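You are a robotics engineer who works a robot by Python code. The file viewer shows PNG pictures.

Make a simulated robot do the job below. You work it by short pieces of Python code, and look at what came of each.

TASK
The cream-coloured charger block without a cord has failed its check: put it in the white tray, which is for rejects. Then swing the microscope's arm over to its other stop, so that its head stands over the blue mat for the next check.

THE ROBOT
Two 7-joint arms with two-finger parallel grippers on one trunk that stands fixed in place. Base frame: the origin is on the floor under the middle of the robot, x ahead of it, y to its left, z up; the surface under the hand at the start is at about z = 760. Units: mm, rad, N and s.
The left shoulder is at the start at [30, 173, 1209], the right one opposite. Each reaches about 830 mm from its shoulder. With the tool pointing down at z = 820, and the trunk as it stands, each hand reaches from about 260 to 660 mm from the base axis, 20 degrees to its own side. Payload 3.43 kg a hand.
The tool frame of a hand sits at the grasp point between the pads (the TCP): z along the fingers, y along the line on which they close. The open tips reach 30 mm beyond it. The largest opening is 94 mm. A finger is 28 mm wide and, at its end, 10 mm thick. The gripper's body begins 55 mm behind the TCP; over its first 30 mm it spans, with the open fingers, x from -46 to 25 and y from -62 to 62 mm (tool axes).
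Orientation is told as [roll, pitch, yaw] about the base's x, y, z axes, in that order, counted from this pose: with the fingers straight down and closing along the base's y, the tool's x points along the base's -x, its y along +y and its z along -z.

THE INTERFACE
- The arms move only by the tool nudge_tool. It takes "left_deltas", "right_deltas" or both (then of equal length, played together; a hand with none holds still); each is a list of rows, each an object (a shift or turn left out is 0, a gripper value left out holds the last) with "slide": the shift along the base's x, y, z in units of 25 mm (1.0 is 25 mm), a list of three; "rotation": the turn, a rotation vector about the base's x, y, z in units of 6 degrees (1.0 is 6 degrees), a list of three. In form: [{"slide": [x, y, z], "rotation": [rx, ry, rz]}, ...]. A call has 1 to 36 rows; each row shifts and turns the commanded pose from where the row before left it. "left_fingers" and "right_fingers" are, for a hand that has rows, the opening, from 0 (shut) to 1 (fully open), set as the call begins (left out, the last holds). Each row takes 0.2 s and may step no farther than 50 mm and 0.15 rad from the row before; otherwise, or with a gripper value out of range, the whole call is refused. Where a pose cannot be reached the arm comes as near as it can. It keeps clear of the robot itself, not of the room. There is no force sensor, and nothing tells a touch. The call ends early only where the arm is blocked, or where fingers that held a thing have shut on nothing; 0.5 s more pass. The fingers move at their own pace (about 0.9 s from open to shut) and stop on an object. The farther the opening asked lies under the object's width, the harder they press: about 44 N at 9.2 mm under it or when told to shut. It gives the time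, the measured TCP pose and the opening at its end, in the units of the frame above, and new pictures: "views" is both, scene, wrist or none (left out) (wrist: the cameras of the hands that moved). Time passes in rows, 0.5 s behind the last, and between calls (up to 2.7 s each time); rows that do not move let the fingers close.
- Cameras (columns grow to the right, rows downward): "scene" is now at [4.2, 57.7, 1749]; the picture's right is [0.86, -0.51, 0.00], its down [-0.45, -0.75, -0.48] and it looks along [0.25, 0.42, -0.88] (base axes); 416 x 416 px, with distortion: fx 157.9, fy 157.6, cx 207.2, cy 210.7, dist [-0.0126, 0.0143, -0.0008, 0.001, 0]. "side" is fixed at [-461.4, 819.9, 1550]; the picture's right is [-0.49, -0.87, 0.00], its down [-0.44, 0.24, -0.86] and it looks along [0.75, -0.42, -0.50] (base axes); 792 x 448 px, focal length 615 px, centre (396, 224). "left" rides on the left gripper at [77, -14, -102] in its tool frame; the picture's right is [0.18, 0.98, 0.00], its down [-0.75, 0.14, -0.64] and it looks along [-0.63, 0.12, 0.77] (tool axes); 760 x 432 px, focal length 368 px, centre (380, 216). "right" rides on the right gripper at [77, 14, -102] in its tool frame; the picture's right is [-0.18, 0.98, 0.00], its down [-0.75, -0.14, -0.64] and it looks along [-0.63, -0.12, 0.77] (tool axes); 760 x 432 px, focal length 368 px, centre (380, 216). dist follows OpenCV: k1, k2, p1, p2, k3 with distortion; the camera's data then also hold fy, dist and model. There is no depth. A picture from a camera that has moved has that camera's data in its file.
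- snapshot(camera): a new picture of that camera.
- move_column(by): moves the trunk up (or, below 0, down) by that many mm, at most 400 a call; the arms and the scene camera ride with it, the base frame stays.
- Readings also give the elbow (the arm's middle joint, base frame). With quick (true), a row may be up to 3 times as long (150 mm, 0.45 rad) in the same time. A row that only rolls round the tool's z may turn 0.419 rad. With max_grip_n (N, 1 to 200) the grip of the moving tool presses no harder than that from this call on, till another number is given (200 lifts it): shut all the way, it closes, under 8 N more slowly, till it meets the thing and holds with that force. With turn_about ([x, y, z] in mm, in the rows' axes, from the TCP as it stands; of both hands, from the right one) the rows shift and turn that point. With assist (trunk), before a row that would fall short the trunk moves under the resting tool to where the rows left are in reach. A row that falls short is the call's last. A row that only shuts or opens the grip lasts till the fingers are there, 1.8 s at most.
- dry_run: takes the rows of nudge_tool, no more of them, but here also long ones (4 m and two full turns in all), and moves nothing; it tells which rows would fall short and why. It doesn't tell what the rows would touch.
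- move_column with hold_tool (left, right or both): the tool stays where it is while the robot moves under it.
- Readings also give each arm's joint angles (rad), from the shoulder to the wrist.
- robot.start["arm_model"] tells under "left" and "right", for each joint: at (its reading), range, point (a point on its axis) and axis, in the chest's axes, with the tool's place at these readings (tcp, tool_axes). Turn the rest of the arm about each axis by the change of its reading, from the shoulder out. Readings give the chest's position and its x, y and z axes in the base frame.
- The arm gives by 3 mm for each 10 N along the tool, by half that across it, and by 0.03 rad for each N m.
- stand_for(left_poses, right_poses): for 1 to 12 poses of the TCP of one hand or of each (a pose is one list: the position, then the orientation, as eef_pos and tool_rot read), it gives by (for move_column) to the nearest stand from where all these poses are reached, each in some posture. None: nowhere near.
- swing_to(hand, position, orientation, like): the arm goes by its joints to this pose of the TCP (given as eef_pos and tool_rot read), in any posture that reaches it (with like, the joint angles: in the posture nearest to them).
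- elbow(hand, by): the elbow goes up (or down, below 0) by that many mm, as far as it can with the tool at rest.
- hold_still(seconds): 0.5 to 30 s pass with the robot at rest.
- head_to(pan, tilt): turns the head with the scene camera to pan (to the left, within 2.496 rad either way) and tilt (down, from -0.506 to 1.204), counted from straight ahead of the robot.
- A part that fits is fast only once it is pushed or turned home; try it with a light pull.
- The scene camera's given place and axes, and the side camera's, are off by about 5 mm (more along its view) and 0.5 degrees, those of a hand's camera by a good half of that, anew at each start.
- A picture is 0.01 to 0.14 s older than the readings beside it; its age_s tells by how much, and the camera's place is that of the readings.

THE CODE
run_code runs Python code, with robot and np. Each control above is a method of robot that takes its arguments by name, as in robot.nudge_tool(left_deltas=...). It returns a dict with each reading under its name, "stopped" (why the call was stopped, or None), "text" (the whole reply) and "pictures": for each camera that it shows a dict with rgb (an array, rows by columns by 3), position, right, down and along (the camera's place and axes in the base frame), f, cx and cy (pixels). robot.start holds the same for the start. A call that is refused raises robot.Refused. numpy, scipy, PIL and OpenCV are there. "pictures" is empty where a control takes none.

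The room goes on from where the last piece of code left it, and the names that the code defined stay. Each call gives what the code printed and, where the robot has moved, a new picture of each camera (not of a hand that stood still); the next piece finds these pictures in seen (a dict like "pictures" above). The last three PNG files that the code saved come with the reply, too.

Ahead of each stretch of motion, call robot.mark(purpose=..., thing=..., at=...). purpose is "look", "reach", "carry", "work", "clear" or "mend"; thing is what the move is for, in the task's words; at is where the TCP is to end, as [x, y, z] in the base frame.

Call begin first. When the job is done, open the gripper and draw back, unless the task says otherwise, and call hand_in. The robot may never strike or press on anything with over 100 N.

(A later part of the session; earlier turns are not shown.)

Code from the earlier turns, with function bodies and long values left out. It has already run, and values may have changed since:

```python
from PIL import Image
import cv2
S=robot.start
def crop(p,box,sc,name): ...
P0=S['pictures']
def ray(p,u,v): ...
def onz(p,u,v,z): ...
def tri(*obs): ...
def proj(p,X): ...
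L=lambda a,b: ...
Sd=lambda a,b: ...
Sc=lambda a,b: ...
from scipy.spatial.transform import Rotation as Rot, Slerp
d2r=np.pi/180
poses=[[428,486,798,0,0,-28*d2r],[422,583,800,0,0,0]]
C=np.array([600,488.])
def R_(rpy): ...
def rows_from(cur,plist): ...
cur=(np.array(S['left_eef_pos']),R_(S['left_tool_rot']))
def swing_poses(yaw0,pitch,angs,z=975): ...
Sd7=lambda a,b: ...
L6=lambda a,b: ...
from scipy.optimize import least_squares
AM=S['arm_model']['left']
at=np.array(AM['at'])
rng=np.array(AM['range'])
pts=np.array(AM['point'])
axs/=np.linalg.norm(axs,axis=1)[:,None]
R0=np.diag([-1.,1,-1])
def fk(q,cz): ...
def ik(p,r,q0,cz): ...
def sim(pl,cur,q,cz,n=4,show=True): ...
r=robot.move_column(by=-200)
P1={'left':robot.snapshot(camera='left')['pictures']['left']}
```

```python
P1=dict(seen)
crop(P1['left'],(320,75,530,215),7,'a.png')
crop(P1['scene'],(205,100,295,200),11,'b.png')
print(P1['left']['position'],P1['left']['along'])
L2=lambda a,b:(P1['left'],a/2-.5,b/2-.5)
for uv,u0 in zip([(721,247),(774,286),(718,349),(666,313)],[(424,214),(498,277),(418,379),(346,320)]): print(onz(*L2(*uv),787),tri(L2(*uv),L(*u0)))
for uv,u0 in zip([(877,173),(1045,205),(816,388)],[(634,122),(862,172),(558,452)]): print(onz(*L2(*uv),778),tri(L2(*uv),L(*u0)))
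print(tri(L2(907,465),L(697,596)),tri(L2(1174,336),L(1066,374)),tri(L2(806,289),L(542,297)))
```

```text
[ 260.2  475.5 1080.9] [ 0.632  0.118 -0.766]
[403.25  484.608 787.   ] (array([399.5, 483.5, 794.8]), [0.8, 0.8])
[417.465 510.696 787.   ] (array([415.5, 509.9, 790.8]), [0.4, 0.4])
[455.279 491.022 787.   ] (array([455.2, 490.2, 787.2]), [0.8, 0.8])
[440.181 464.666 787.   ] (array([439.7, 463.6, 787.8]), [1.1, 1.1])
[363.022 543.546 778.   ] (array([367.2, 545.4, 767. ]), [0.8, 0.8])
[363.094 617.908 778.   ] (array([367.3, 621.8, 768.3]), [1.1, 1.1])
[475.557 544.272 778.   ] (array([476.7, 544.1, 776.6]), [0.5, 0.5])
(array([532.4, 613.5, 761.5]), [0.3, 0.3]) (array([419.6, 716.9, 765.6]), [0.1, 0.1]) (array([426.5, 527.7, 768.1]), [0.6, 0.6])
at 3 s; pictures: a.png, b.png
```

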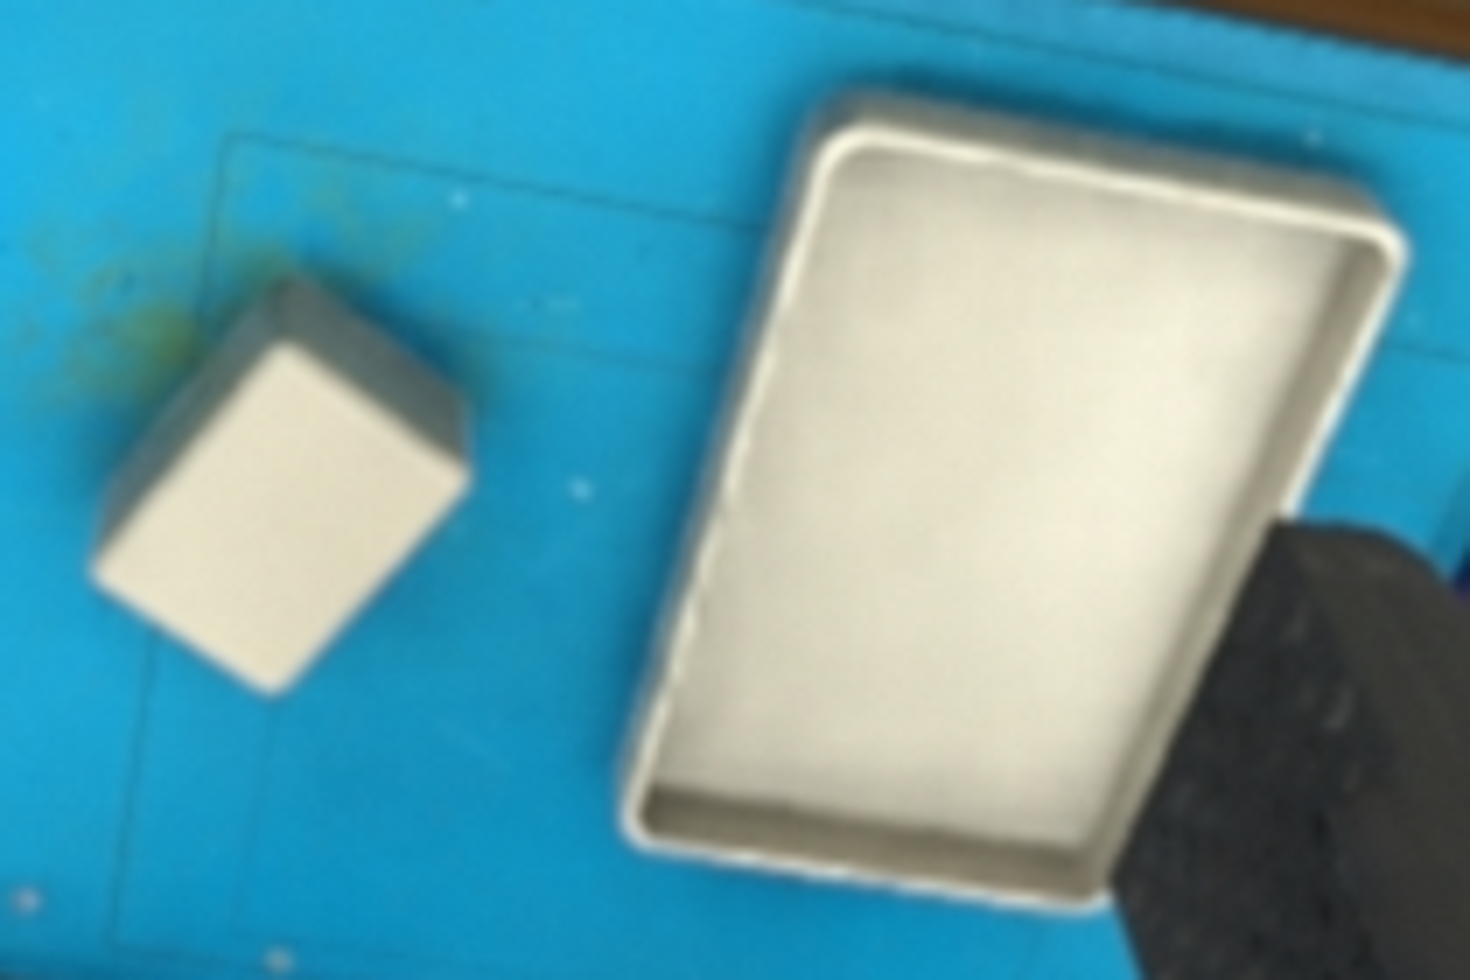

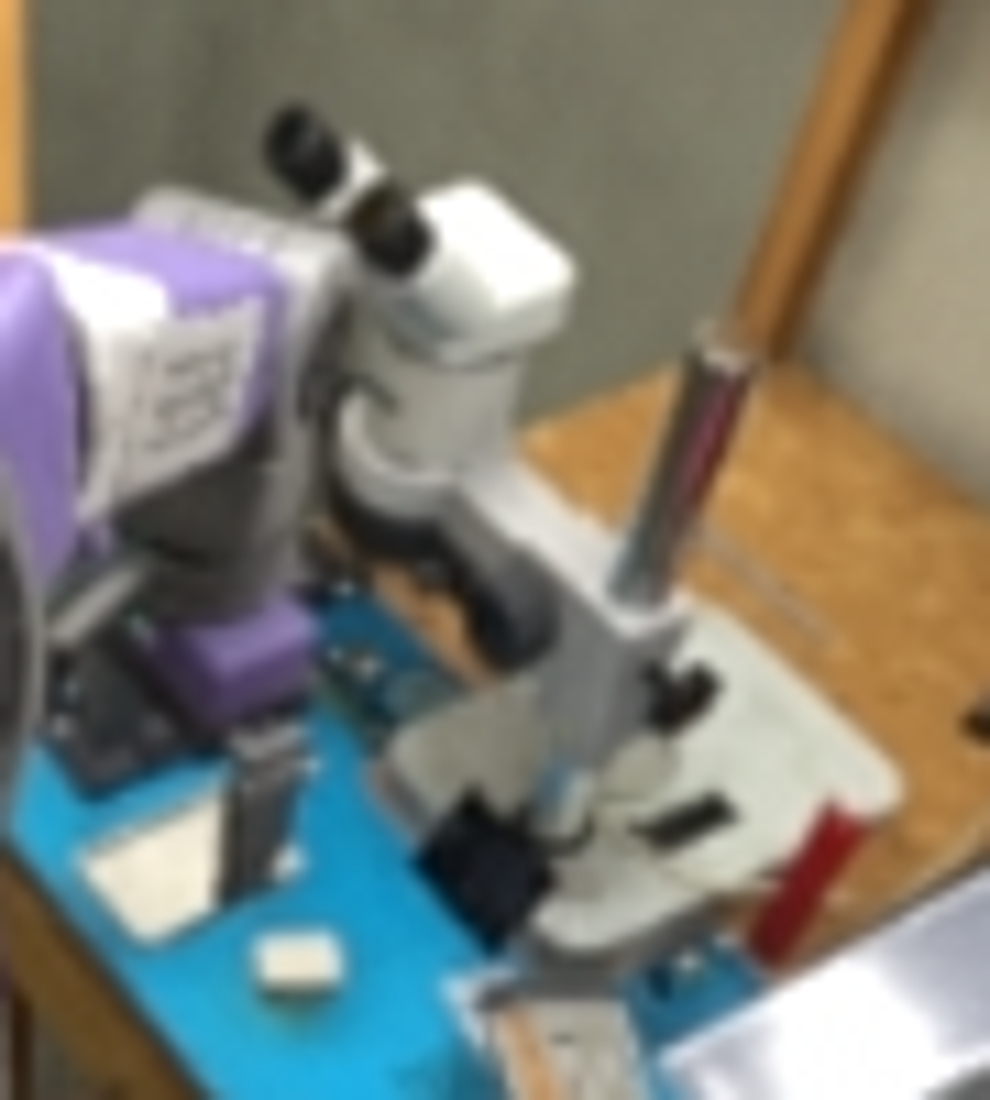

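```python
L7=lambda a,b:(P1['left'],320+a/7-.5,75+b/7-.5)
cs=np.array([onz(*L7(*uv),788) for uv in [(286,337),(475,476),(273,701),(86,570)]]);print(cs,cs.mean(0))
for z in [758,760,762,764]: print(z,onz(*L7(294,268),z))
for uv in [(1100,172),(730,480),(860,877),(1345,385)]: print('rim',onz(*L7(*uv),778))
cmd=[np.array([336.2,491.0,979.0]),R_([0,0,0])]
cmd[0]=np.array(r['left_eef_pos'])
def ease(n):
    t=np.arange(1,n+1)/n
    return 0.5*(t*t*(3-2*t))+0.5*t
def bez(P,t):
    P=[np.array(p,float) for p in P]
    while len(P)>1: P=[a+(b-a)*t for a,b in zip(P[:-1],P[1:])]
    return P[0]
def path(ctrl,rot,n,rs=(0,1),start=None):
    st=start or cmd
    sl=Slerp([0,1],Rot.concatenate([st[1],rot]))
    return [(bez([st[0]]+ctrl,t),sl(float(np.clip((t-rs[0])/(rs[1]-rs[0]),0,1)))) for t in ease(n)]
def go(pl,**kw):
    global r
    r=robot.nudge_tool(left_deltas=rows_from(cmd,pl),**kw)
    cmd[0]=np.array(pl[-1][0],float);cmd[1]=pl[-1][1]
    print('stopped',r['stopped'],'pos',r['left_eef_pos'],'err',np.array(r['left_eef_pos'])-cmd[0],'rot',r['left_tool_rot'],'w',r['left_gripper_width'],'q',r['left_joint angles'],'elb',r['left_elbow'],'chest',r['chest position'])
    return r
pl=path([[420,488,930],[429,488,850]],R_([0,0,-28*d2r]),8)
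print(robot.dry_run(left_deltas=rows_from(cmd,pl))['text'])
robot.mark(purpose="reach",thing="cream-coloured charger block",at=[429,488,799])
go(pl,left_fingers=0.56);
```

```text
[[402.38  484.829 788.   ]
 [416.789 511.327 788.   ]
 [455.336 491.076 788.   ]
 [439.614 464.053 788.   ]] [428.53  487.821 788.   ]
758 [407.007 485.35  758.   ]
760 [406.098 485.289 760.   ]
762 [405.188 485.228 762.   ]
764 [404.279 485.167 764.   ]
rim [367.762 578.96  778.   ]
rim [416.531 545.686 778.   ]
rim [476.79  581.684 778.   ]
rim [388.79  619.716 778.   ]
every row is in reach
stopped None pos [430.3, 487.7, 849.5] err [ 1.3 -0.3 -0.5] rot [-0.003, -0.004, -0.488] w 52.2 q [0.621, 0.574, 0.014, 1.454, -0.36, 0.939, -0.909] elb [197.8, 372.1, 1205.3] chest [0.5, 0.6, 1007.1]
at 5 s; pictures: scene, left, side
```

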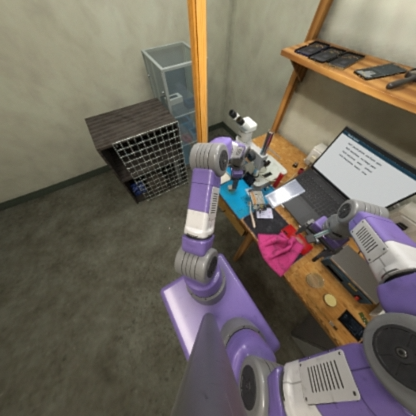

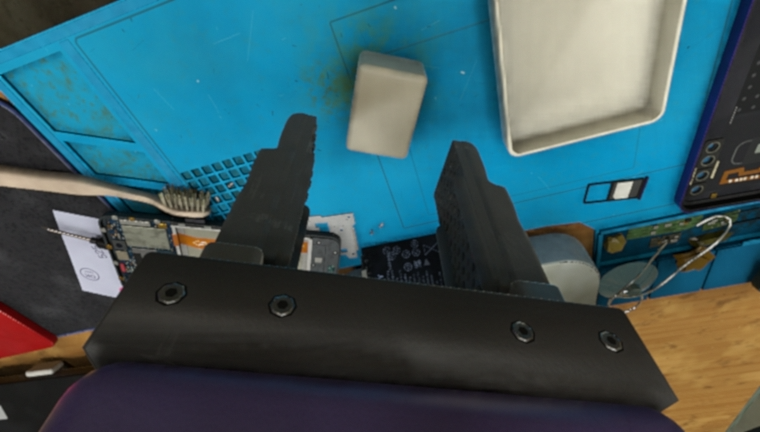

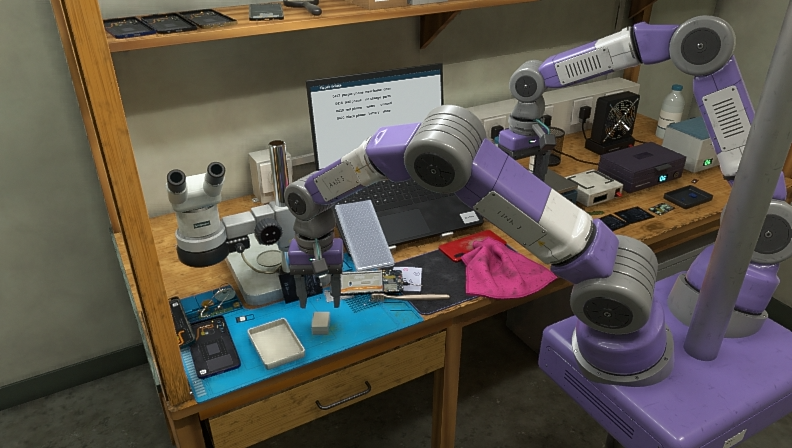

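```python
P2=dict(seen);p=P2['left']
crop(p,(280,0,720,220),3,'a.png')
for uv,u1 in zip([(357,63),(427,76),(406,159),(346,149)],[(286,337),(475,476),(273,701),(86,570)]): print(onz(p,*uv,788),tri((p,*uv),L7(*u1)))
print(tri((p,462.5,72),L7(581,489)),tri((p,622,189),L2(907,465)),tri((p,331,22),L7(230,133)))
for uv in [(497,60),(590,138),(675,60)]: print('rim',onz(p,*uv,778))
print('tips',onz(p,317,117,819.5),onz(p,452,141,819.5))
```

```text
[400.563 486.49  788.   ] (array([401.4, 485.6, 788.2]), [1.2, 1.2])
[414.903 513.995 788.   ] (array([416.2, 512.7, 787.2]), [1.6, 1.6])
[452.983 494.461 788.   ] (array([463.8, 492.3, 772.8]), [1.5, 1.5])
[438.416 467.107 788.   ] (array([444.4, 464. , 778.5]), [1.0, 1.0])
(array([426.6, 529.9, 767.1]), [1.6, 1.6]) (array([514.4, 605.7, 780.8]), [1.3, 1.3]) (array([388. , 475.7, 761.5]), [1.6, 1.6])
rim [420.987 545.989 778.   ]
rim [475.142 588.23  778.   ]
rim [444.878 622.829 778.   ]
tips [405.959 470.065 819.5  ] [431.362 517.465 819.5  ]
at 5 s; pictures: a.png
```

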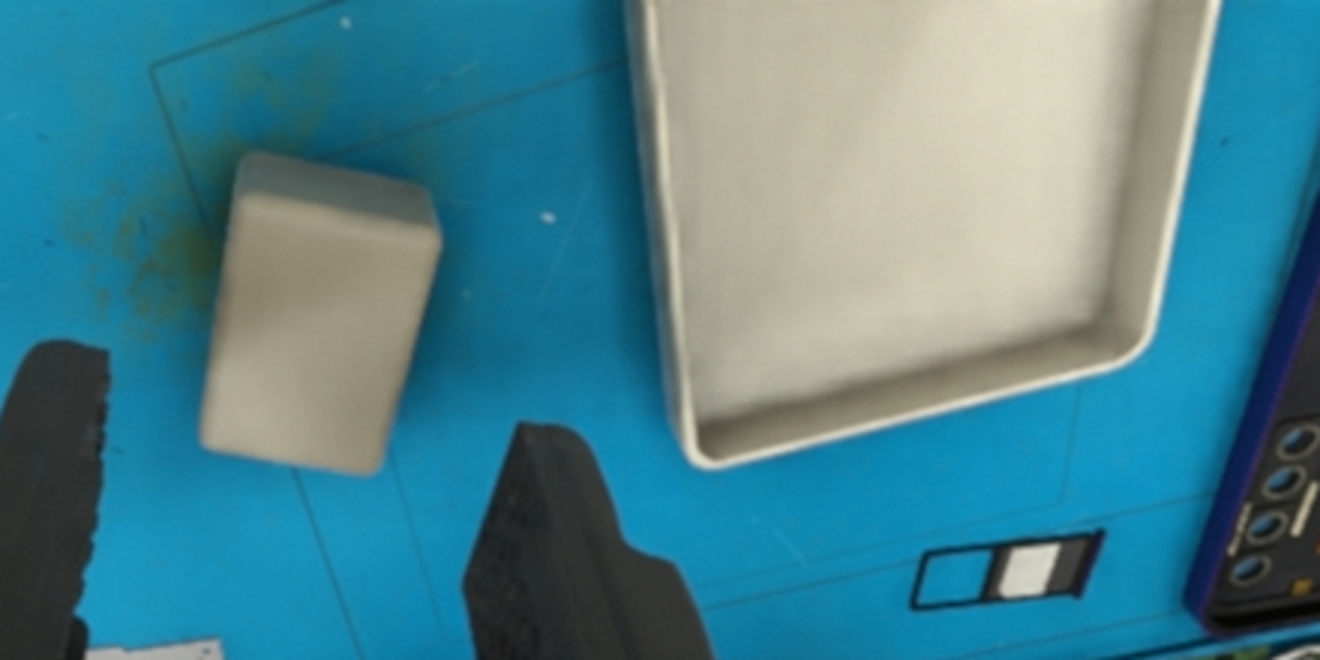

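```python
robot.mark(purpose="reach",thing="cream-coloured charger block",at=[427,490,800])
go(path([[427,490,800]],cmd[1],4));
go([(cmd[0],cmd[1])],left_fingers=0.0,max_grip_n=18);
```

```text
stopped None pos [426.0, 489.7, 798.3] err [-1.  -0.3 -1.7] rot [-0.003, -0.004, -0.488] w 52.2 q [0.646, 0.661, -0.002, 1.471, -0.374, 0.829, -0.904] elb [212.3, 380.5, 1180.0] chest [0.5, 0.7, 1007.1]
stopped None pos [425.8, 489.6, 798.5] err [-1.2 -0.4 -1.5] rot [-0.003, -0.004, -0.488] w 31.1 q [0.644, 0.661, -0.002, 1.473, -0.374, 0.829, -0.904] elb [210.3, 381.5, 1179.1] chest [0.5, 0.7, 1007.1]
at 8 s; pictures: scene, left, side
```

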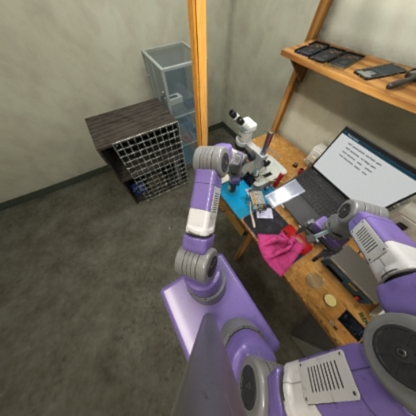

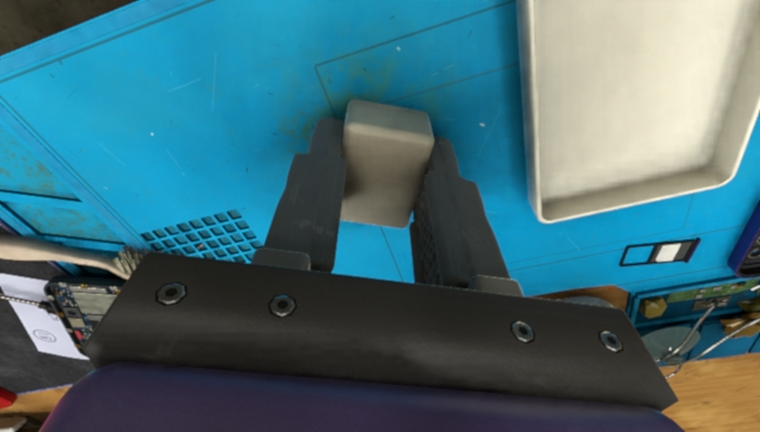

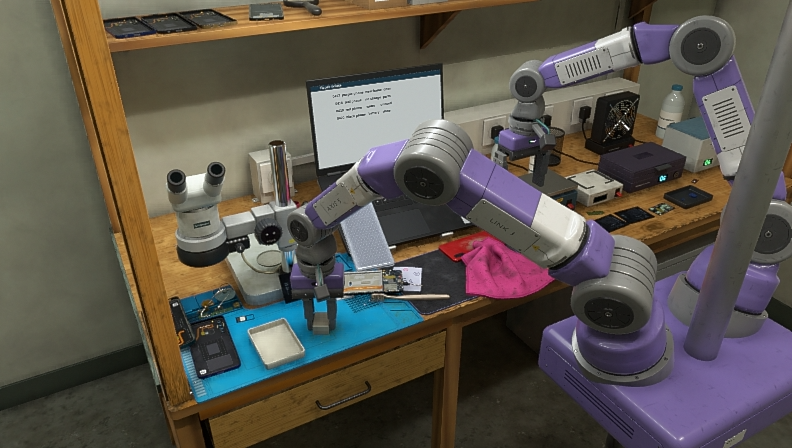

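```python
p=seen['left']
for uv in [(525,80),(640,204),(752,120)]: print('rim',onz(p,*uv,778))
pl=path([[427,490,865],[421,584,865],[421,584,802]],R_([0,0,0]),12,rs=(0.15,0.8))
dr=robot.dry_run(left_deltas=rows_from(cmd,pl))['text'];print(dr)
if 'every row' in dr:
    robot.mark(purpose="carry",thing="cream-coloured charger block into the white tray",at=[421,584,802])
    go(pl)
    crop(robot.snapshot(camera='side')['pictures']['side'],(230,280,330,380),8,'a.png')
```

```text
rim [408.165 543.813 778.   ]
rim [476.06 587.04 778.  ]
rim [446.504 619.645 778.   ]
every row is in reach
stopped None pos [420.3, 583.9, 803.6] err [-0.7 -0.1  1.6] rot [-0.002, 0.001, 0.0] w 31.0 q [0.74, 0.798, -0.075, 1.094, -0.225, 1.012, -0.689] elb [218.6, 407.2, 1134.4] chest [0.4, 0.6, 1007.1]
at 11 s; pictures: scene, left, side, a.png
```

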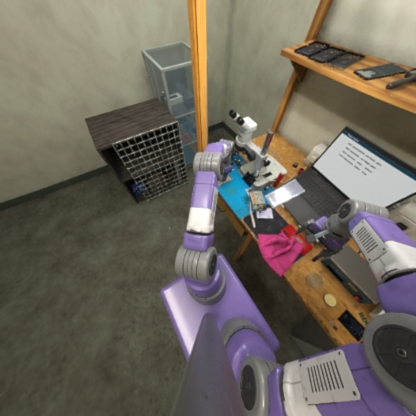

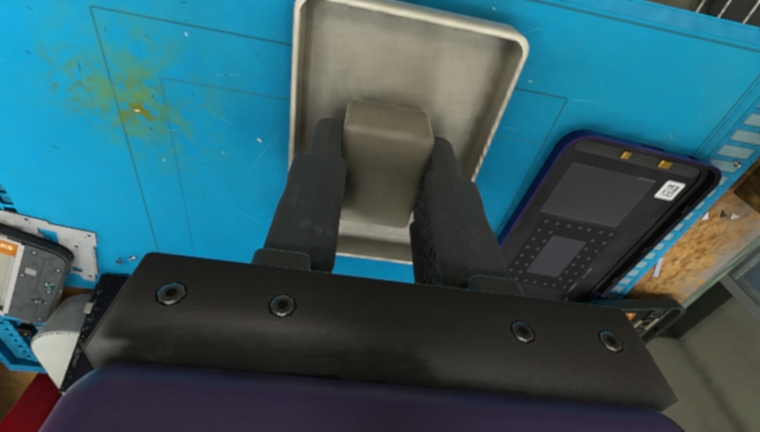

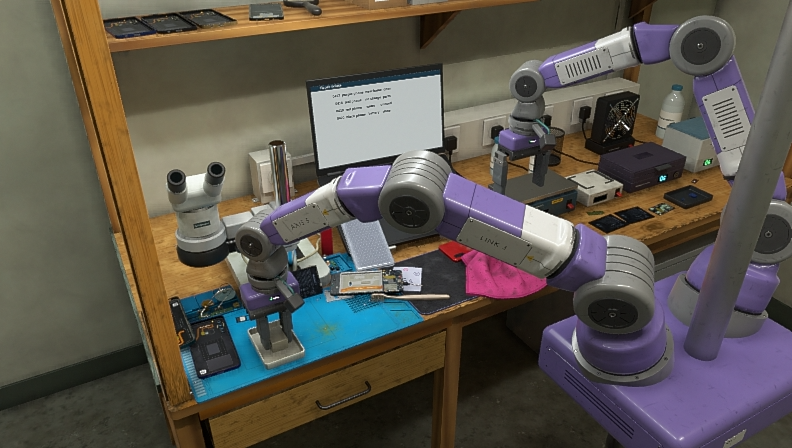

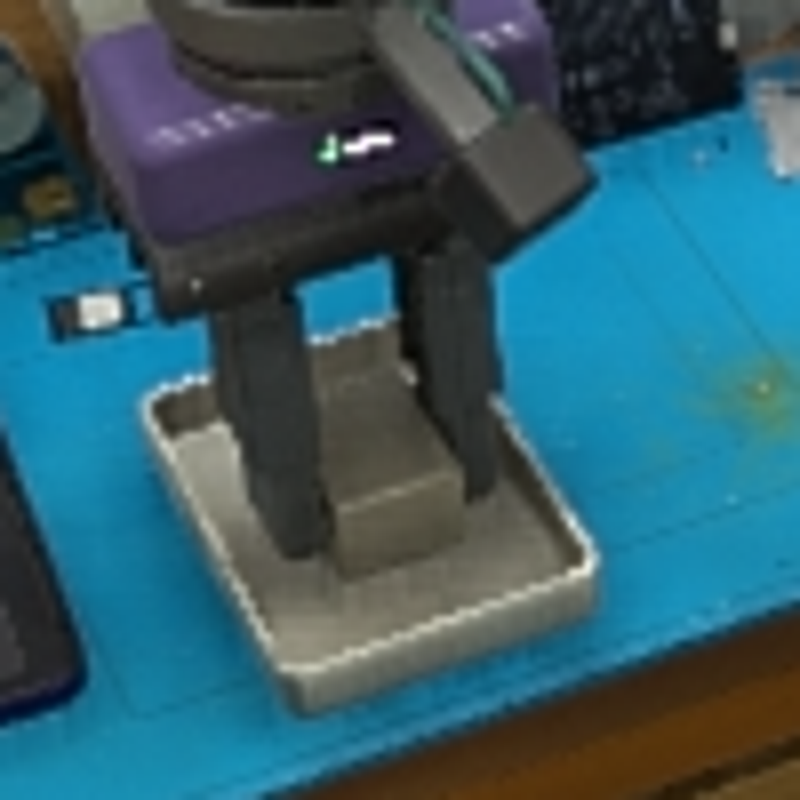

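```python
P3=dict(seen)
# correct side camera (shift) so that it agrees with hand-camera points
ref=[((401.5,485.6,788),(753,826)),((415.8,512.6,788),(688,824)),((454.2,492.8,788),(695,768)),((439,465.6,788),(759,768)),((532.4,613.8,763),(410,795))]
side=dict(P0['side'])
dd=np.array([np.array(Sd(*uv)[1:])-proj(side,X) for X,uv in ref]);print(dd)
side['cx']+=dd[:,0].mean();side['cy']+=dd[:,1].mean()
S7=lambda a,b:(side,155+a/7-.5,130+b/7-.5)
print('label',tri(L6(1080,622),S7(385,648)),tri(L6(1214,642),S7(272,675)))
print('knob dots',tri(L6(539,340),S7(834,719)),tri(L6(605,351),S7(785,731)))
print('bar',tri(L6(886,568),S7(497,675)),tri(L6(634,527),S7(700,627)),tri(L6(836,680),S7(468,614)),tri(L6(603,652),S7(664,567)))
print('bracket',tri(L6(232,490),S7(990,535)),tri(L6(443,517),S7(838,568)))
print('post at bracket top',onz(*S7(895,520),955),' foot',onz(*L6(368,140),795))
Sc11=lambda a,b:(P1['scene'],205+a/11-.5,100+b/11-.5)
print('post top',tri(Sc11(725,358),S7(852,90)))
print('eye',tri(Sc11(380,215),S7(430,275)),tri(Sc11(295,135),S7(150,328)))
print('block by scene',onz(*Sc11(298,958),788))
def circ(c,rad,z): return [np.array([c[0]+rad*np.cos(t),c[1]+rad*np.sin(t),z]) for t in np.linspace(0,2*np.pi,60)]
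def overlay(p,box,sc,lines,name):
    im=np.array(Image.fromarray(np.asarray(p['rgb']).astype(np.uint8)).crop(box).resize(((box[2]-box[0])*sc,(box[3]-box[1])*sc),Image.BICUBIC))
    for l in lines:
        uv=np.array([(proj(p,X)+.5-np.array(box[:2]))*sc for X in l]).astype(np.int32)
        cv2.polylines(im,[uv],False,(255,0,0),1,cv2.LINE_AA)
    Image.fromarray(im).save(name)
H=np.array([610,652.]);C=np.array([603,485.])
ln=[circ(H,38,947),circ(H,38,1005),circ(H,46,945),circ(H,50,893),circ(C,14,955),circ(C,14,1088),circ(C,14,795)]
overlay(side,(155,130,325,290),7,ln,'a.png');overlay(P0['left'],(285,160,515,300),6,ln,'b.png')
```

```text
[[-2.184 -0.149]
 [-2.412 -0.85 ]
 [-2.52  -0.645]
 [-2.327 -0.676]
 [-3.43  -0.724]]
label (array([568. , 638.6, 973.9]), [1.5, 1.5]) (array([569.4, 668.1, 973.2]), [1.5, 1.5])
knob dots (array([553.5, 523.7, 926.3]), [1.4, 1.4]) (array([554. , 537.9, 926.3]), [1.3, 1.3])
bar (array([587.6, 606.5, 946.1]), [1.8, 1.8]) (array([583.7, 549.9, 947.7]), [1.7, 1.7]) (array([623.7, 604.7, 947. ]), [1.6, 1.6]) (array([619.6, 549.5, 950.1]), [0.6, 0.6])
bracket (array([578. , 465.1, 957.8]), [1.3, 1.3]) (array([579.6, 509.2, 957.2]), [2.5, 2.5])
post at bracket top [606.553 484.783 955.   ]  foot [600.842 483.051 795.   ]
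post top (array([ 597.1,  486.1, 1090. ]), [2.8, 2.8])
eye (array([ 515.1,  623. , 1102.2]), [0.2, 0.2]) (array([ 516. ,  689.2, 1103.6]), [0.2, 0.2])
block by scene [428.792 487.078 788.   ]
at 11 s; pictures: a.png, b.png
```

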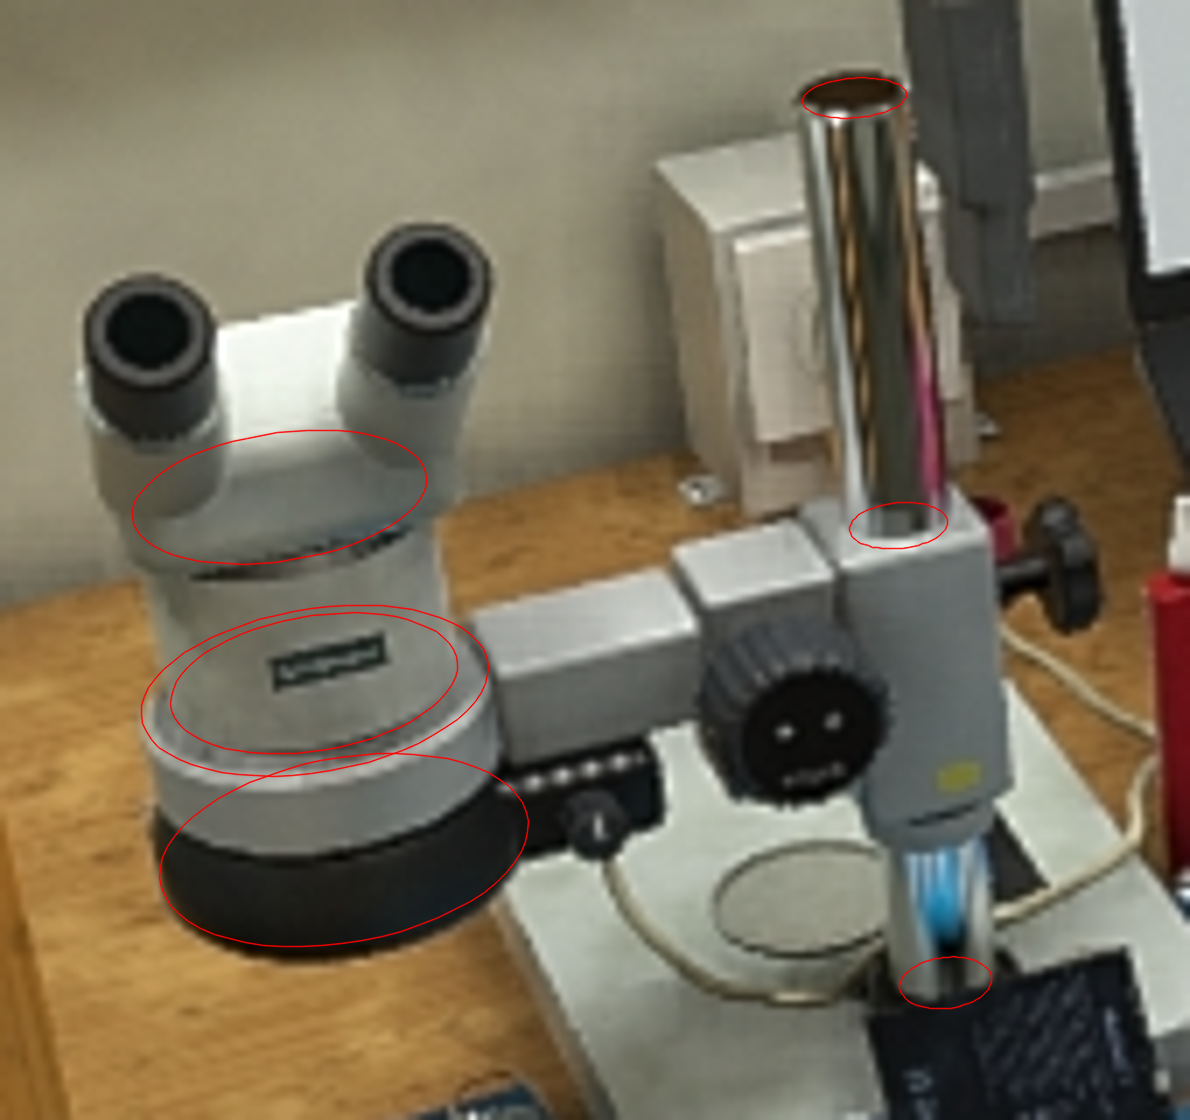

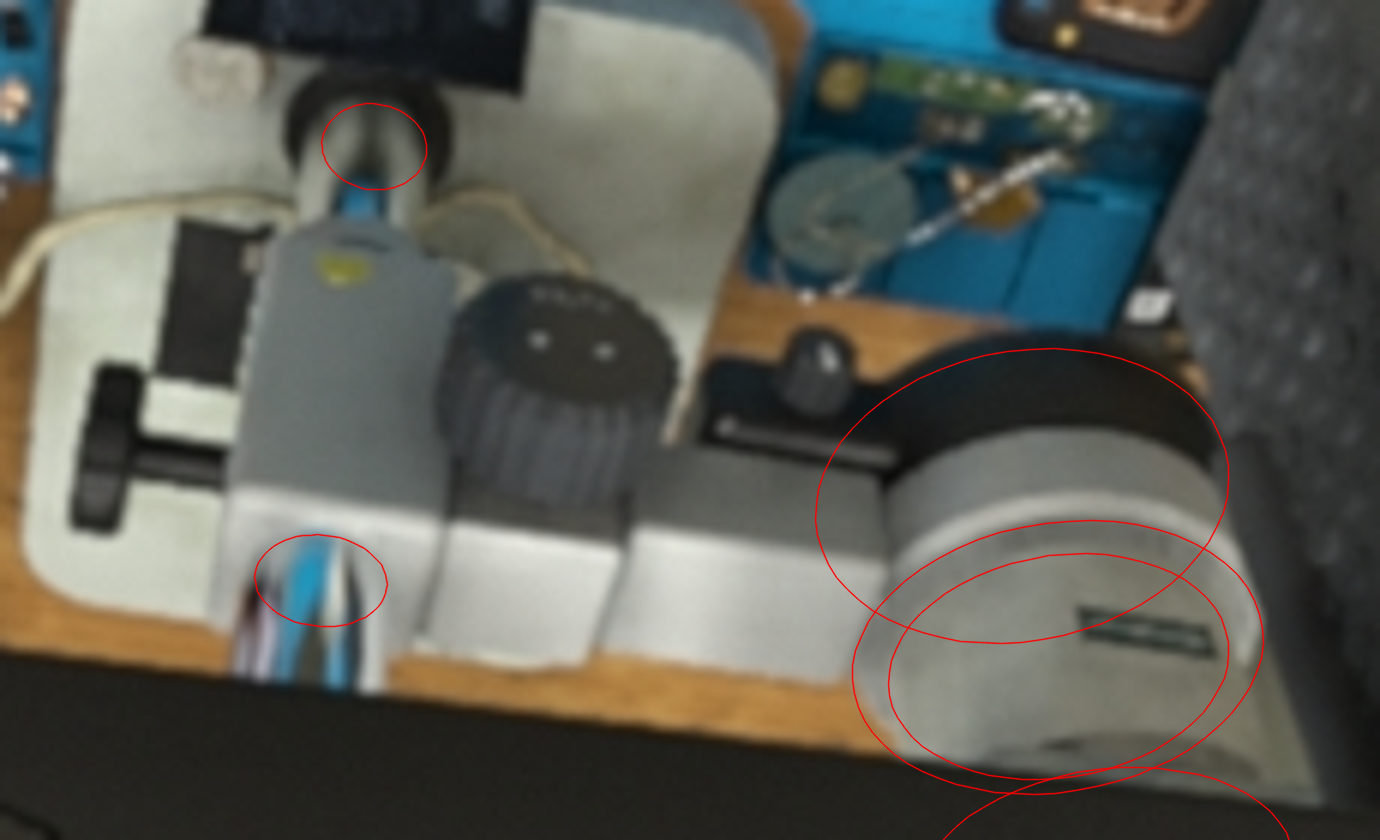

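```python
H=np.array([606,652.]);C=np.array([602,485.])
def grasp_pose(yaw0,tilt,ahead=8,z=973,back=0):
    rot=R_([0,(-90+tilt)*d2r,yaw0*d2r]);zt=rot.apply([0,0,-1])
    return np.r_[H,z]-zt*(ahead+back),rot
def swung(g,a):
    Z=Rot.from_rotvec([0,0,a*d2r]);c=np.r_[C,0]
    return c+Z.apply(g[0]-c),Z*g[1]
for yaw0 in [-2,3,10]:
    for tilt in [0,6]:
        g=grasp_pose(yaw0,tilt);pre=grasp_pose(yaw0,tilt,back=85)
        pl=path([[421,584,900],[430,610,960],pre[0]],pre[1],10,rs=(0.15,0.95))+[g]+[swung(g,a) for a in range(5,121,5)]
        print(yaw0,tilt,robot.dry_run(left_deltas=rows_from(cmd,pl))['text'])
g=grasp_pose(0,4);pre=grasp_pose(0,4,back=85)
sim([pre,g]+[swung(g,a) for a in range(15,121,15)],cmd,np.array(r['left_joint angles']),1007);
```

```text
-2 0 every row is in reach
-2 6 every row is in reach
3 0 every row is in reach
3 6 every row is in reach
10 0 every row is in reach
10 6 every row is in reach
[513. 652. 979.] [ 1.59  1.08  1.31  1.19  0.47  0.46 -1.87] 0.0 elb [  58.  495. 1042.] wr [309. 652. 994.]
[598. 652. 974.] [ 1.24  1.15  1.15  0.77  0.41  0.54 -1.75] 0.0 elb [ 157.  471. 1023.] wr [394. 652. 988.]
[555. 645. 974.] [ 1.54  1.23  1.51  1.33  0.38 -0.05 -1.94] 0.0 elb [  74.  495. 1003.] wr [357. 592. 988.]
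[515. 628. 974.] [ 1.65  1.39  1.7   1.67  0.17 -0.57 -1.91] 0.0 elb [ 41. 494. 958.] wr [338. 525. 988.]
[481. 600. 974.] [ 1.64  1.46  1.72  1.91  0.01 -1.05 -1.84] 0.0 elb [ 43. 490. 936.] wr [336. 456. 988.]
[455. 565. 974.] [ 1.54  1.49  1.69  2.03 -0.11 -1.52 -1.81] 0.0 elb [ 76. 484. 925.] wr [353. 388. 988.]
[440. 524. 974.] [ 1.36  1.51  1.64  2.03 -0.22 -1.94 -1.81] 0.0 elb [131. 470. 923.] wr [387. 327. 988.]
[435. 481. 974.] [ 1.06  1.96  1.96  1.9  -0.89 -2.01 -2.28] 0.0 elb [206. 371. 819.] wr [435. 277. 988.]
[442. 438. 974.] [ 0.78  2.06  2.18  1.64 -1.28 -2.01 -2.34] 16.3 elb [260. 302. 818.] wr [500. 249. 990.]
[459. 398. 974.] [ 0.42  2.06  2.57  1.23 -1.65 -2.01 -2.23] 26.5 elb [311. 228. 854.] wr [575. 234. 996.]
at 11 s; pictures: scene, side
```

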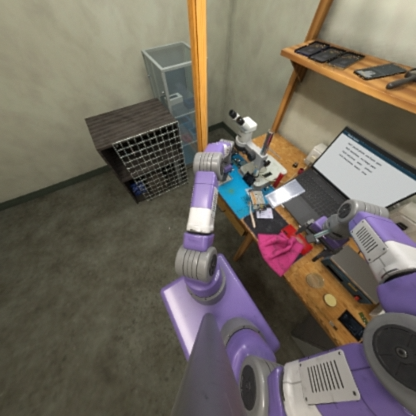

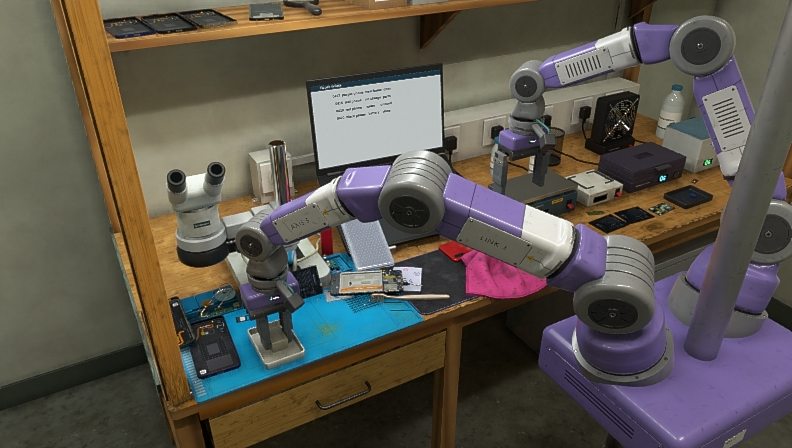

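```python
print([proj(side,[364,756,z]).round() for z in (760,1000,1200)])
robot.mark(purpose="carry",thing="cream-coloured charger block into the white tray",at=[421,584,799])
go([([421,584,798.8],cmd[1])])
robot.mark(purpose="clear",thing="cream-coloured charger block",at=[421,584,850])
go([(cmd[0],cmd[1])],left_fingers=0.46)
go(path([[421,584,850]],cmd[1],3));
```

```text
[array([191., 401.]), array([165., 286.]), array([137., 166.])]
stopped None pos [420.7, 584.3, 803.4] err [-0.3  0.3  4.6] rot [-0.002, -0.001, 0.0] w 31.0 q [0.742, 0.805, -0.073, 1.086, -0.223, 1.014, -0.693] elb [220.4, 405.8, 1135.3] chest [-0.8, -0.8, 1009.3]
stopped None pos [420.4, 584.2, 797.5] err [-0.6  0.2 -1.3] rot [-0.002, -0.001, 0.0] w 43.2 q [0.742, 0.808, -0.075, 1.091, -0.223, 1.005, -0.691] elb [216.3, 403.7, 1132.0] chest [-0.4, -0.3, 1009.2]
stopped None pos [420.5, 585.7, 852.1] err [-0.5  1.7  2.1] rot [0.0, -0.001, 0.0] w 43.2 q [0.721, 0.724, -0.073, 1.075, -0.222, 1.107, -0.696] elb [209.8, 396.4, 1156.8] chest [0.2, 0.2, 1008.1]
at 13 s; pictures: scene, left, side
```

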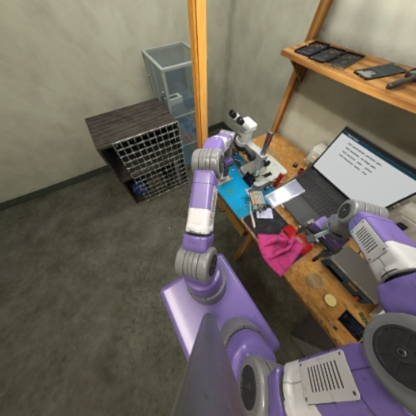

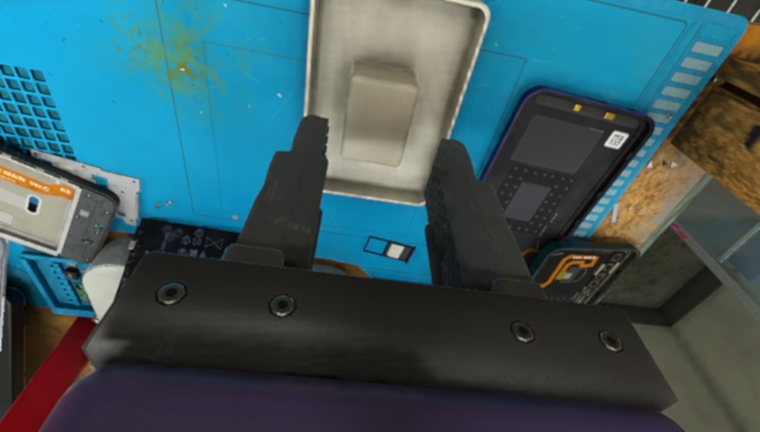

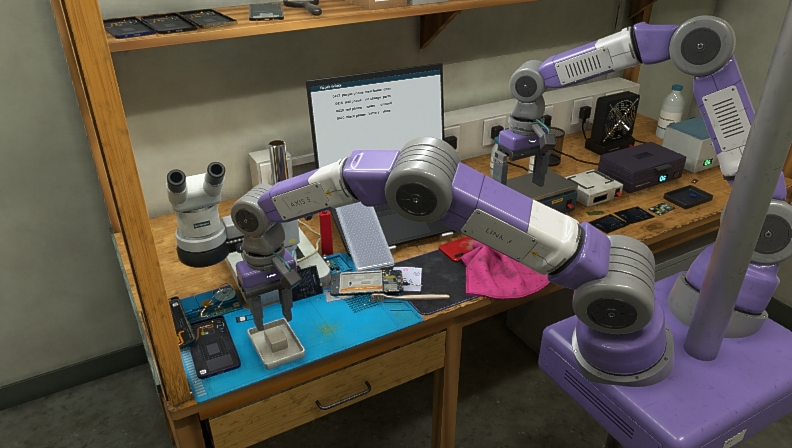

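```python
g=grasp_pose(2,3);pre=grasp_pose(2,3,back=80)
pl=path([[421,595,920],[450,648,975],pre[0]],pre[1],15)
dr=robot.dry_run(left_deltas=rows_from(cmd,pl+[g]))['text'];print(dr)
if 'every row' in dr:
    robot.mark(purpose="reach",thing="microscope's head",at=g[0].round().tolist())
    go(pl,left_fingers=1.0)
```

```text
every row is in reach
stopped None pos [519.1, 648.2, 978.2] err [ 0.926 -0.733  0.594] rot [-0.016, -1.519, 0.055] w 93.6 q [1.56, 1.018, 1.175, 1.227, 0.85, 0.449, -2.15] elb [66.8, 488.7, 1059.0] chest [0.1, 0.0, 1008.5]
at 17 s; pictures: scene, left, side
```

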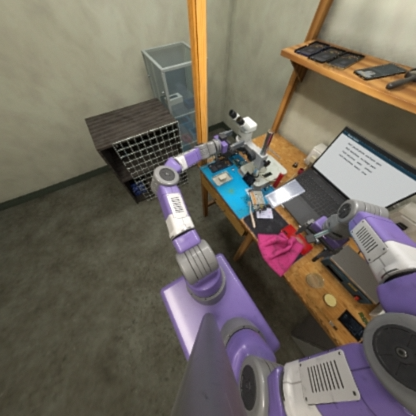

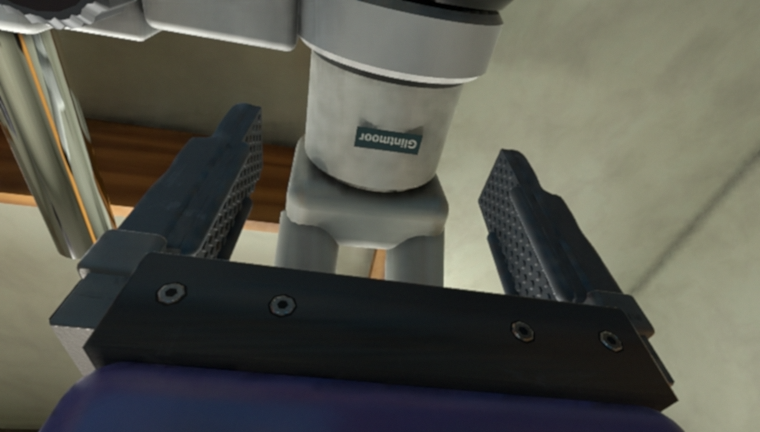

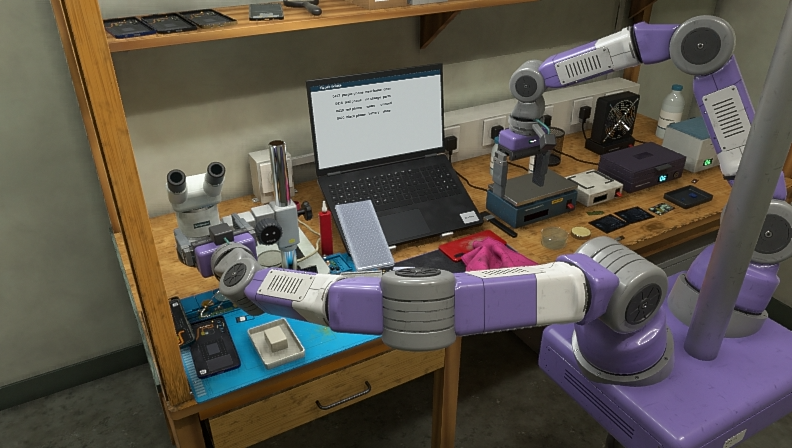

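```python
P4=dict(seen);p=P4['left']
print('label',tri((p,356,136),L6(1080,622),S7(385,648)),tri((p,420,144.5),L6(1214,642),S7(272,675)))
def edge_res(c,rad,p,uv):
    o,d=ray(p,*uv);d2=d[:2]/np.linalg.norm(d[:2]);v=c-o[:2]
    return abs(d2[0]*v[1]-d2[1]*v[0])-rad
obsH=[(p,(310,60)),(p,(305,135)),(p,(461,90)),(p,(438,168))]+[(s[0],s[1:]) for s in [S7(147,600),S7(160,680),S7(441,540),S7(450,620)]]
s=least_squares(lambda x:[edge_res(x[:2],x[2],*o) for o in obsH],[606,652,38]);print('head',s.x,s.fun)
obsC=[(p,(0,122)),(p,(61,250)),(p,(50,33)),(p,(115,222))]+[(s[0],s[1:]) for s in [S7(797,110),S7(845,520),S7(908,110),S7(946,500),L6(298,200),L6(425,200),L6(234,660),L6(388,680)]]
s=least_squares(lambda x:[edge_res(x[:2],x[2],*o) for o in obsC],[602,485,14]);print('post',s.x,s.fun)
ln=[circ(H,38,947),circ(H,38,1002),circ(H,46,945),circ(C,14,955),circ(C,14,1090)]+[[np.array([515,y,1103]),np.array([575,y,1035])] for y in (621,687)]
overlay(p,(0,0,600,330),2,ln,'a.png')
```

```text
label (array([565.3, 638.6, 976.1]), [1.0, 2.2, 1.4]) (array([566.2, 667.9, 975.8]), [1.1, 2.3, 1.5])
head [607.371 652.617  38.674] [ 0.184  0.094 -0.46   0.522 -0.458  0.4    0.403 -0.684]
post [599.119 485.177  15.113] [ 1.093 -0.    -2.087  0.045  1.532  0.785 -2.108 -2.011  2.698 -0.809
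  0.503  0.359]
at 17 s; pictures: a.png
```

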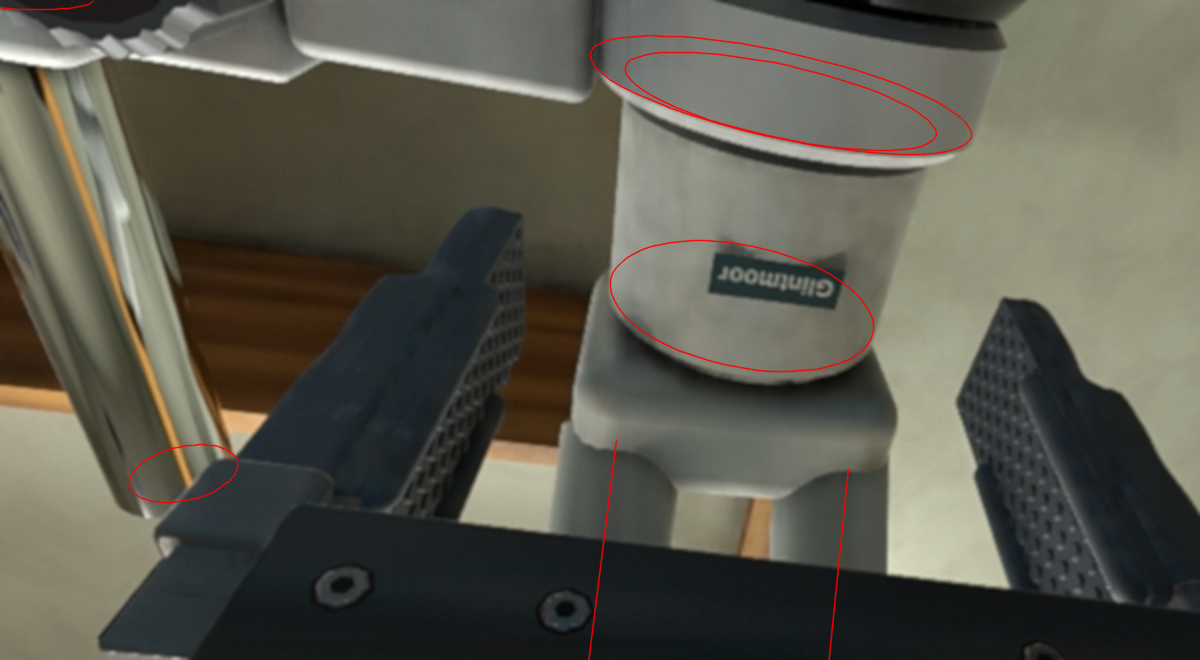

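```python
H=np.array([605,652.5]);C=np.array([600.5,485.])
g=grasp_pose(2,3,ahead=6,z=975)
robot.mark(purpose="reach",thing="microscope's head",at=g[0].round().tolist())
go(path([g[0]],g[1],6))
if np.linalg.norm(np.array(r['left_eef_pos'])-cmd[0])<4:
    go([(cmd[0],cmd[1])],left_fingers=0.0,max_grip_n=14)
print(robot.dry_run(left_deltas=rows_from(cmd,[swung(g,a) for a in range(5,126,5)]))['text'])
```

```text
stopped None pos [599.5, 651.9, 973.2] err [ 0.488 -0.391 -2.114] rot [-0.034, -1.518, 0.074] w 93.6 q [1.23, 1.093, 0.986, 0.833, 0.756, 0.511, -1.963] elb [153.7, 470.9, 1039.8] chest [0.3, 0.1, 1008.4]
stopped None pos [599.3, 653.2, 973.7] err [ 0.288  0.909 -1.614] rot [-0.034, -1.517, 0.069] w 79.5 q [1.227, 1.094, 0.981, 0.824, 0.754, 0.518, -1.957] elb [156.7, 470.3, 1037.8] chest [0.2, 0.4, 1008.4]
every row is in reach
at 20 s; pictures: scene, left, side
```

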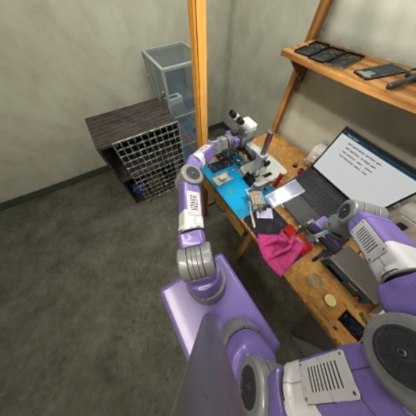

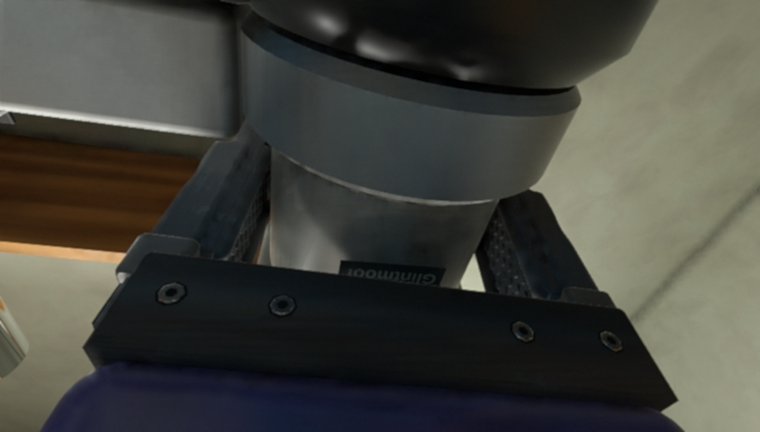

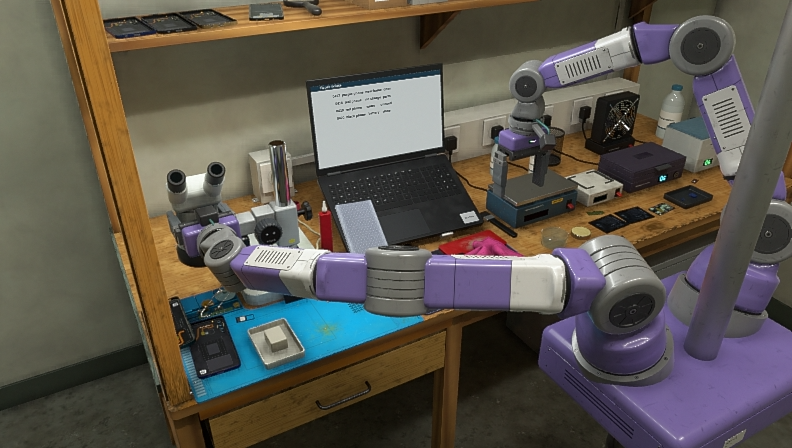

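```python
PG=dict(seen)
ang=0
def slip(pic):
    a=cv2.cvtColor(np.asarray(PG['left']['rgb']).astype(np.uint8),cv2.COLOR_RGB2GRAY).astype(np.float32)
    b=cv2.cvtColor(np.asarray(pic['rgb']).astype(np.uint8),cv2.COLOR_RGB2GRAY).astype(np.float32)
    t=a[258:280,338:448];m=cv2.matchTemplate(b[200:300,300:490],t,cv2.TM_CCOEFF_NORMED)
    _,v,_,l=cv2.minMaxLoc(m);return l[0]+300-338,l[1]+200-258,round(v,2)
def swing(to,n):
    global ang
    go([swung(g,ang+(to-ang)*t) for t in ease(n)],views='wrist');ang=to
    e=np.array(r['left_eef_pos'])-cmd[0]
    am=np.degrees(np.arctan2(r['left_eef_pos'][1]-C[1],r['left_eef_pos'][0]-C[0])-np.arctan2(g[0][1]-C[1],g[0][0]-C[0]))%360
    print('ang',to,'meas',round(am,1),'lag along',round(e@cmd[1].apply([0,0,-1]),1),'radial',round(e@cmd[1].apply([0,1,0]),1),'roterr',(R_(r['left_tool_rot'])*cmd[1].inv()).as_rotvec(),'slip px',slip(r['pictures']['left']))
robot.mark(purpose="work",thing="microscope's arm",at=swung(g,90)[0].round().tolist())
swing(6,4)
```

```text
stopped None pos [581.9, 651.4, 973.4] err [ 0.367  0.181 -1.914] rot [-0.032, -1.516, 0.176] w 79.6 q [1.375, 1.105, 1.194, 1.07, 0.84, 0.272, -2.178] elb [118.7, 483.9, 1037.6] chest [0.3, 0.4, 1008.4]
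ang 6 meas 5.9 lag along 0.5 radial 0.1 roterr [-0.002  0.002  0.004] slip px (2, -1, 0.94)
at 21 s; pictures: scene, left, side
```

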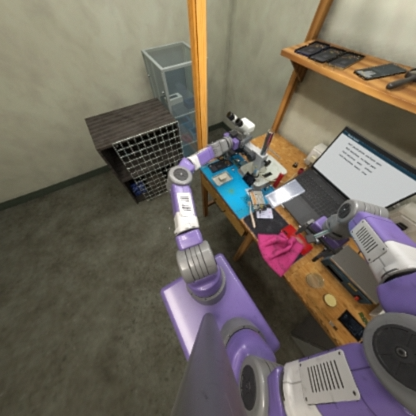

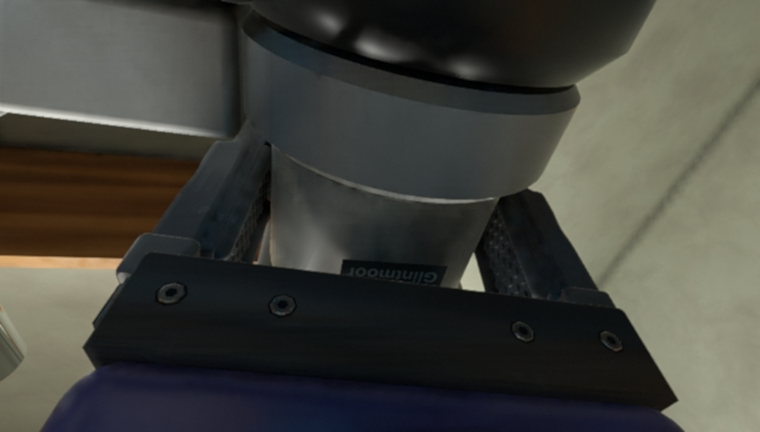

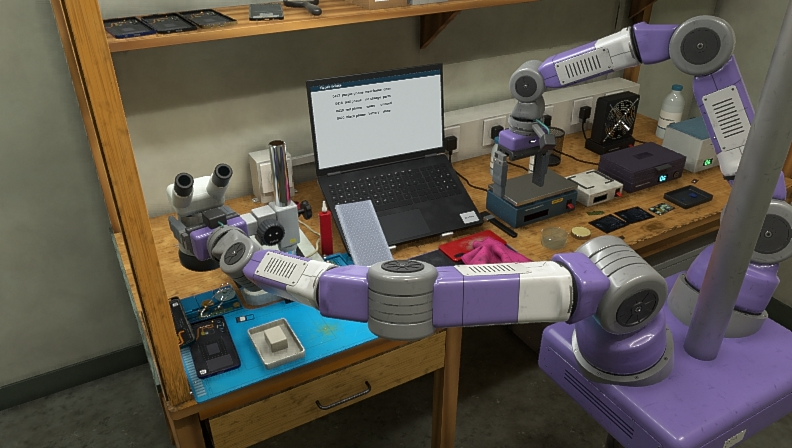

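```python
swing(55,14)
print(robot.dry_run(left_deltas=rows_from(cmd,[swung(g,a) for a in range(60,126,5)]))['text'])
```

```text
stopped None pos [460.4, 580.9, 973.5] err [-2.21   1.165 -1.814] rot [-0.031, -1.518, 1.031] w 79.1 q [1.494, 1.787, 1.925, 1.99, -0.23, -1.342, -2.133] elb [89.3, 449.4, 847.7] chest [0.2, 0.4, 1008.0]
ang 55 meas 55.1 lag along -0.1 radial 2.5 roterr [-0.001 -0.001  0.005] slip px (0, -10, 0.39)
every row is in reach
at 24 s; pictures: scene, left, side
```

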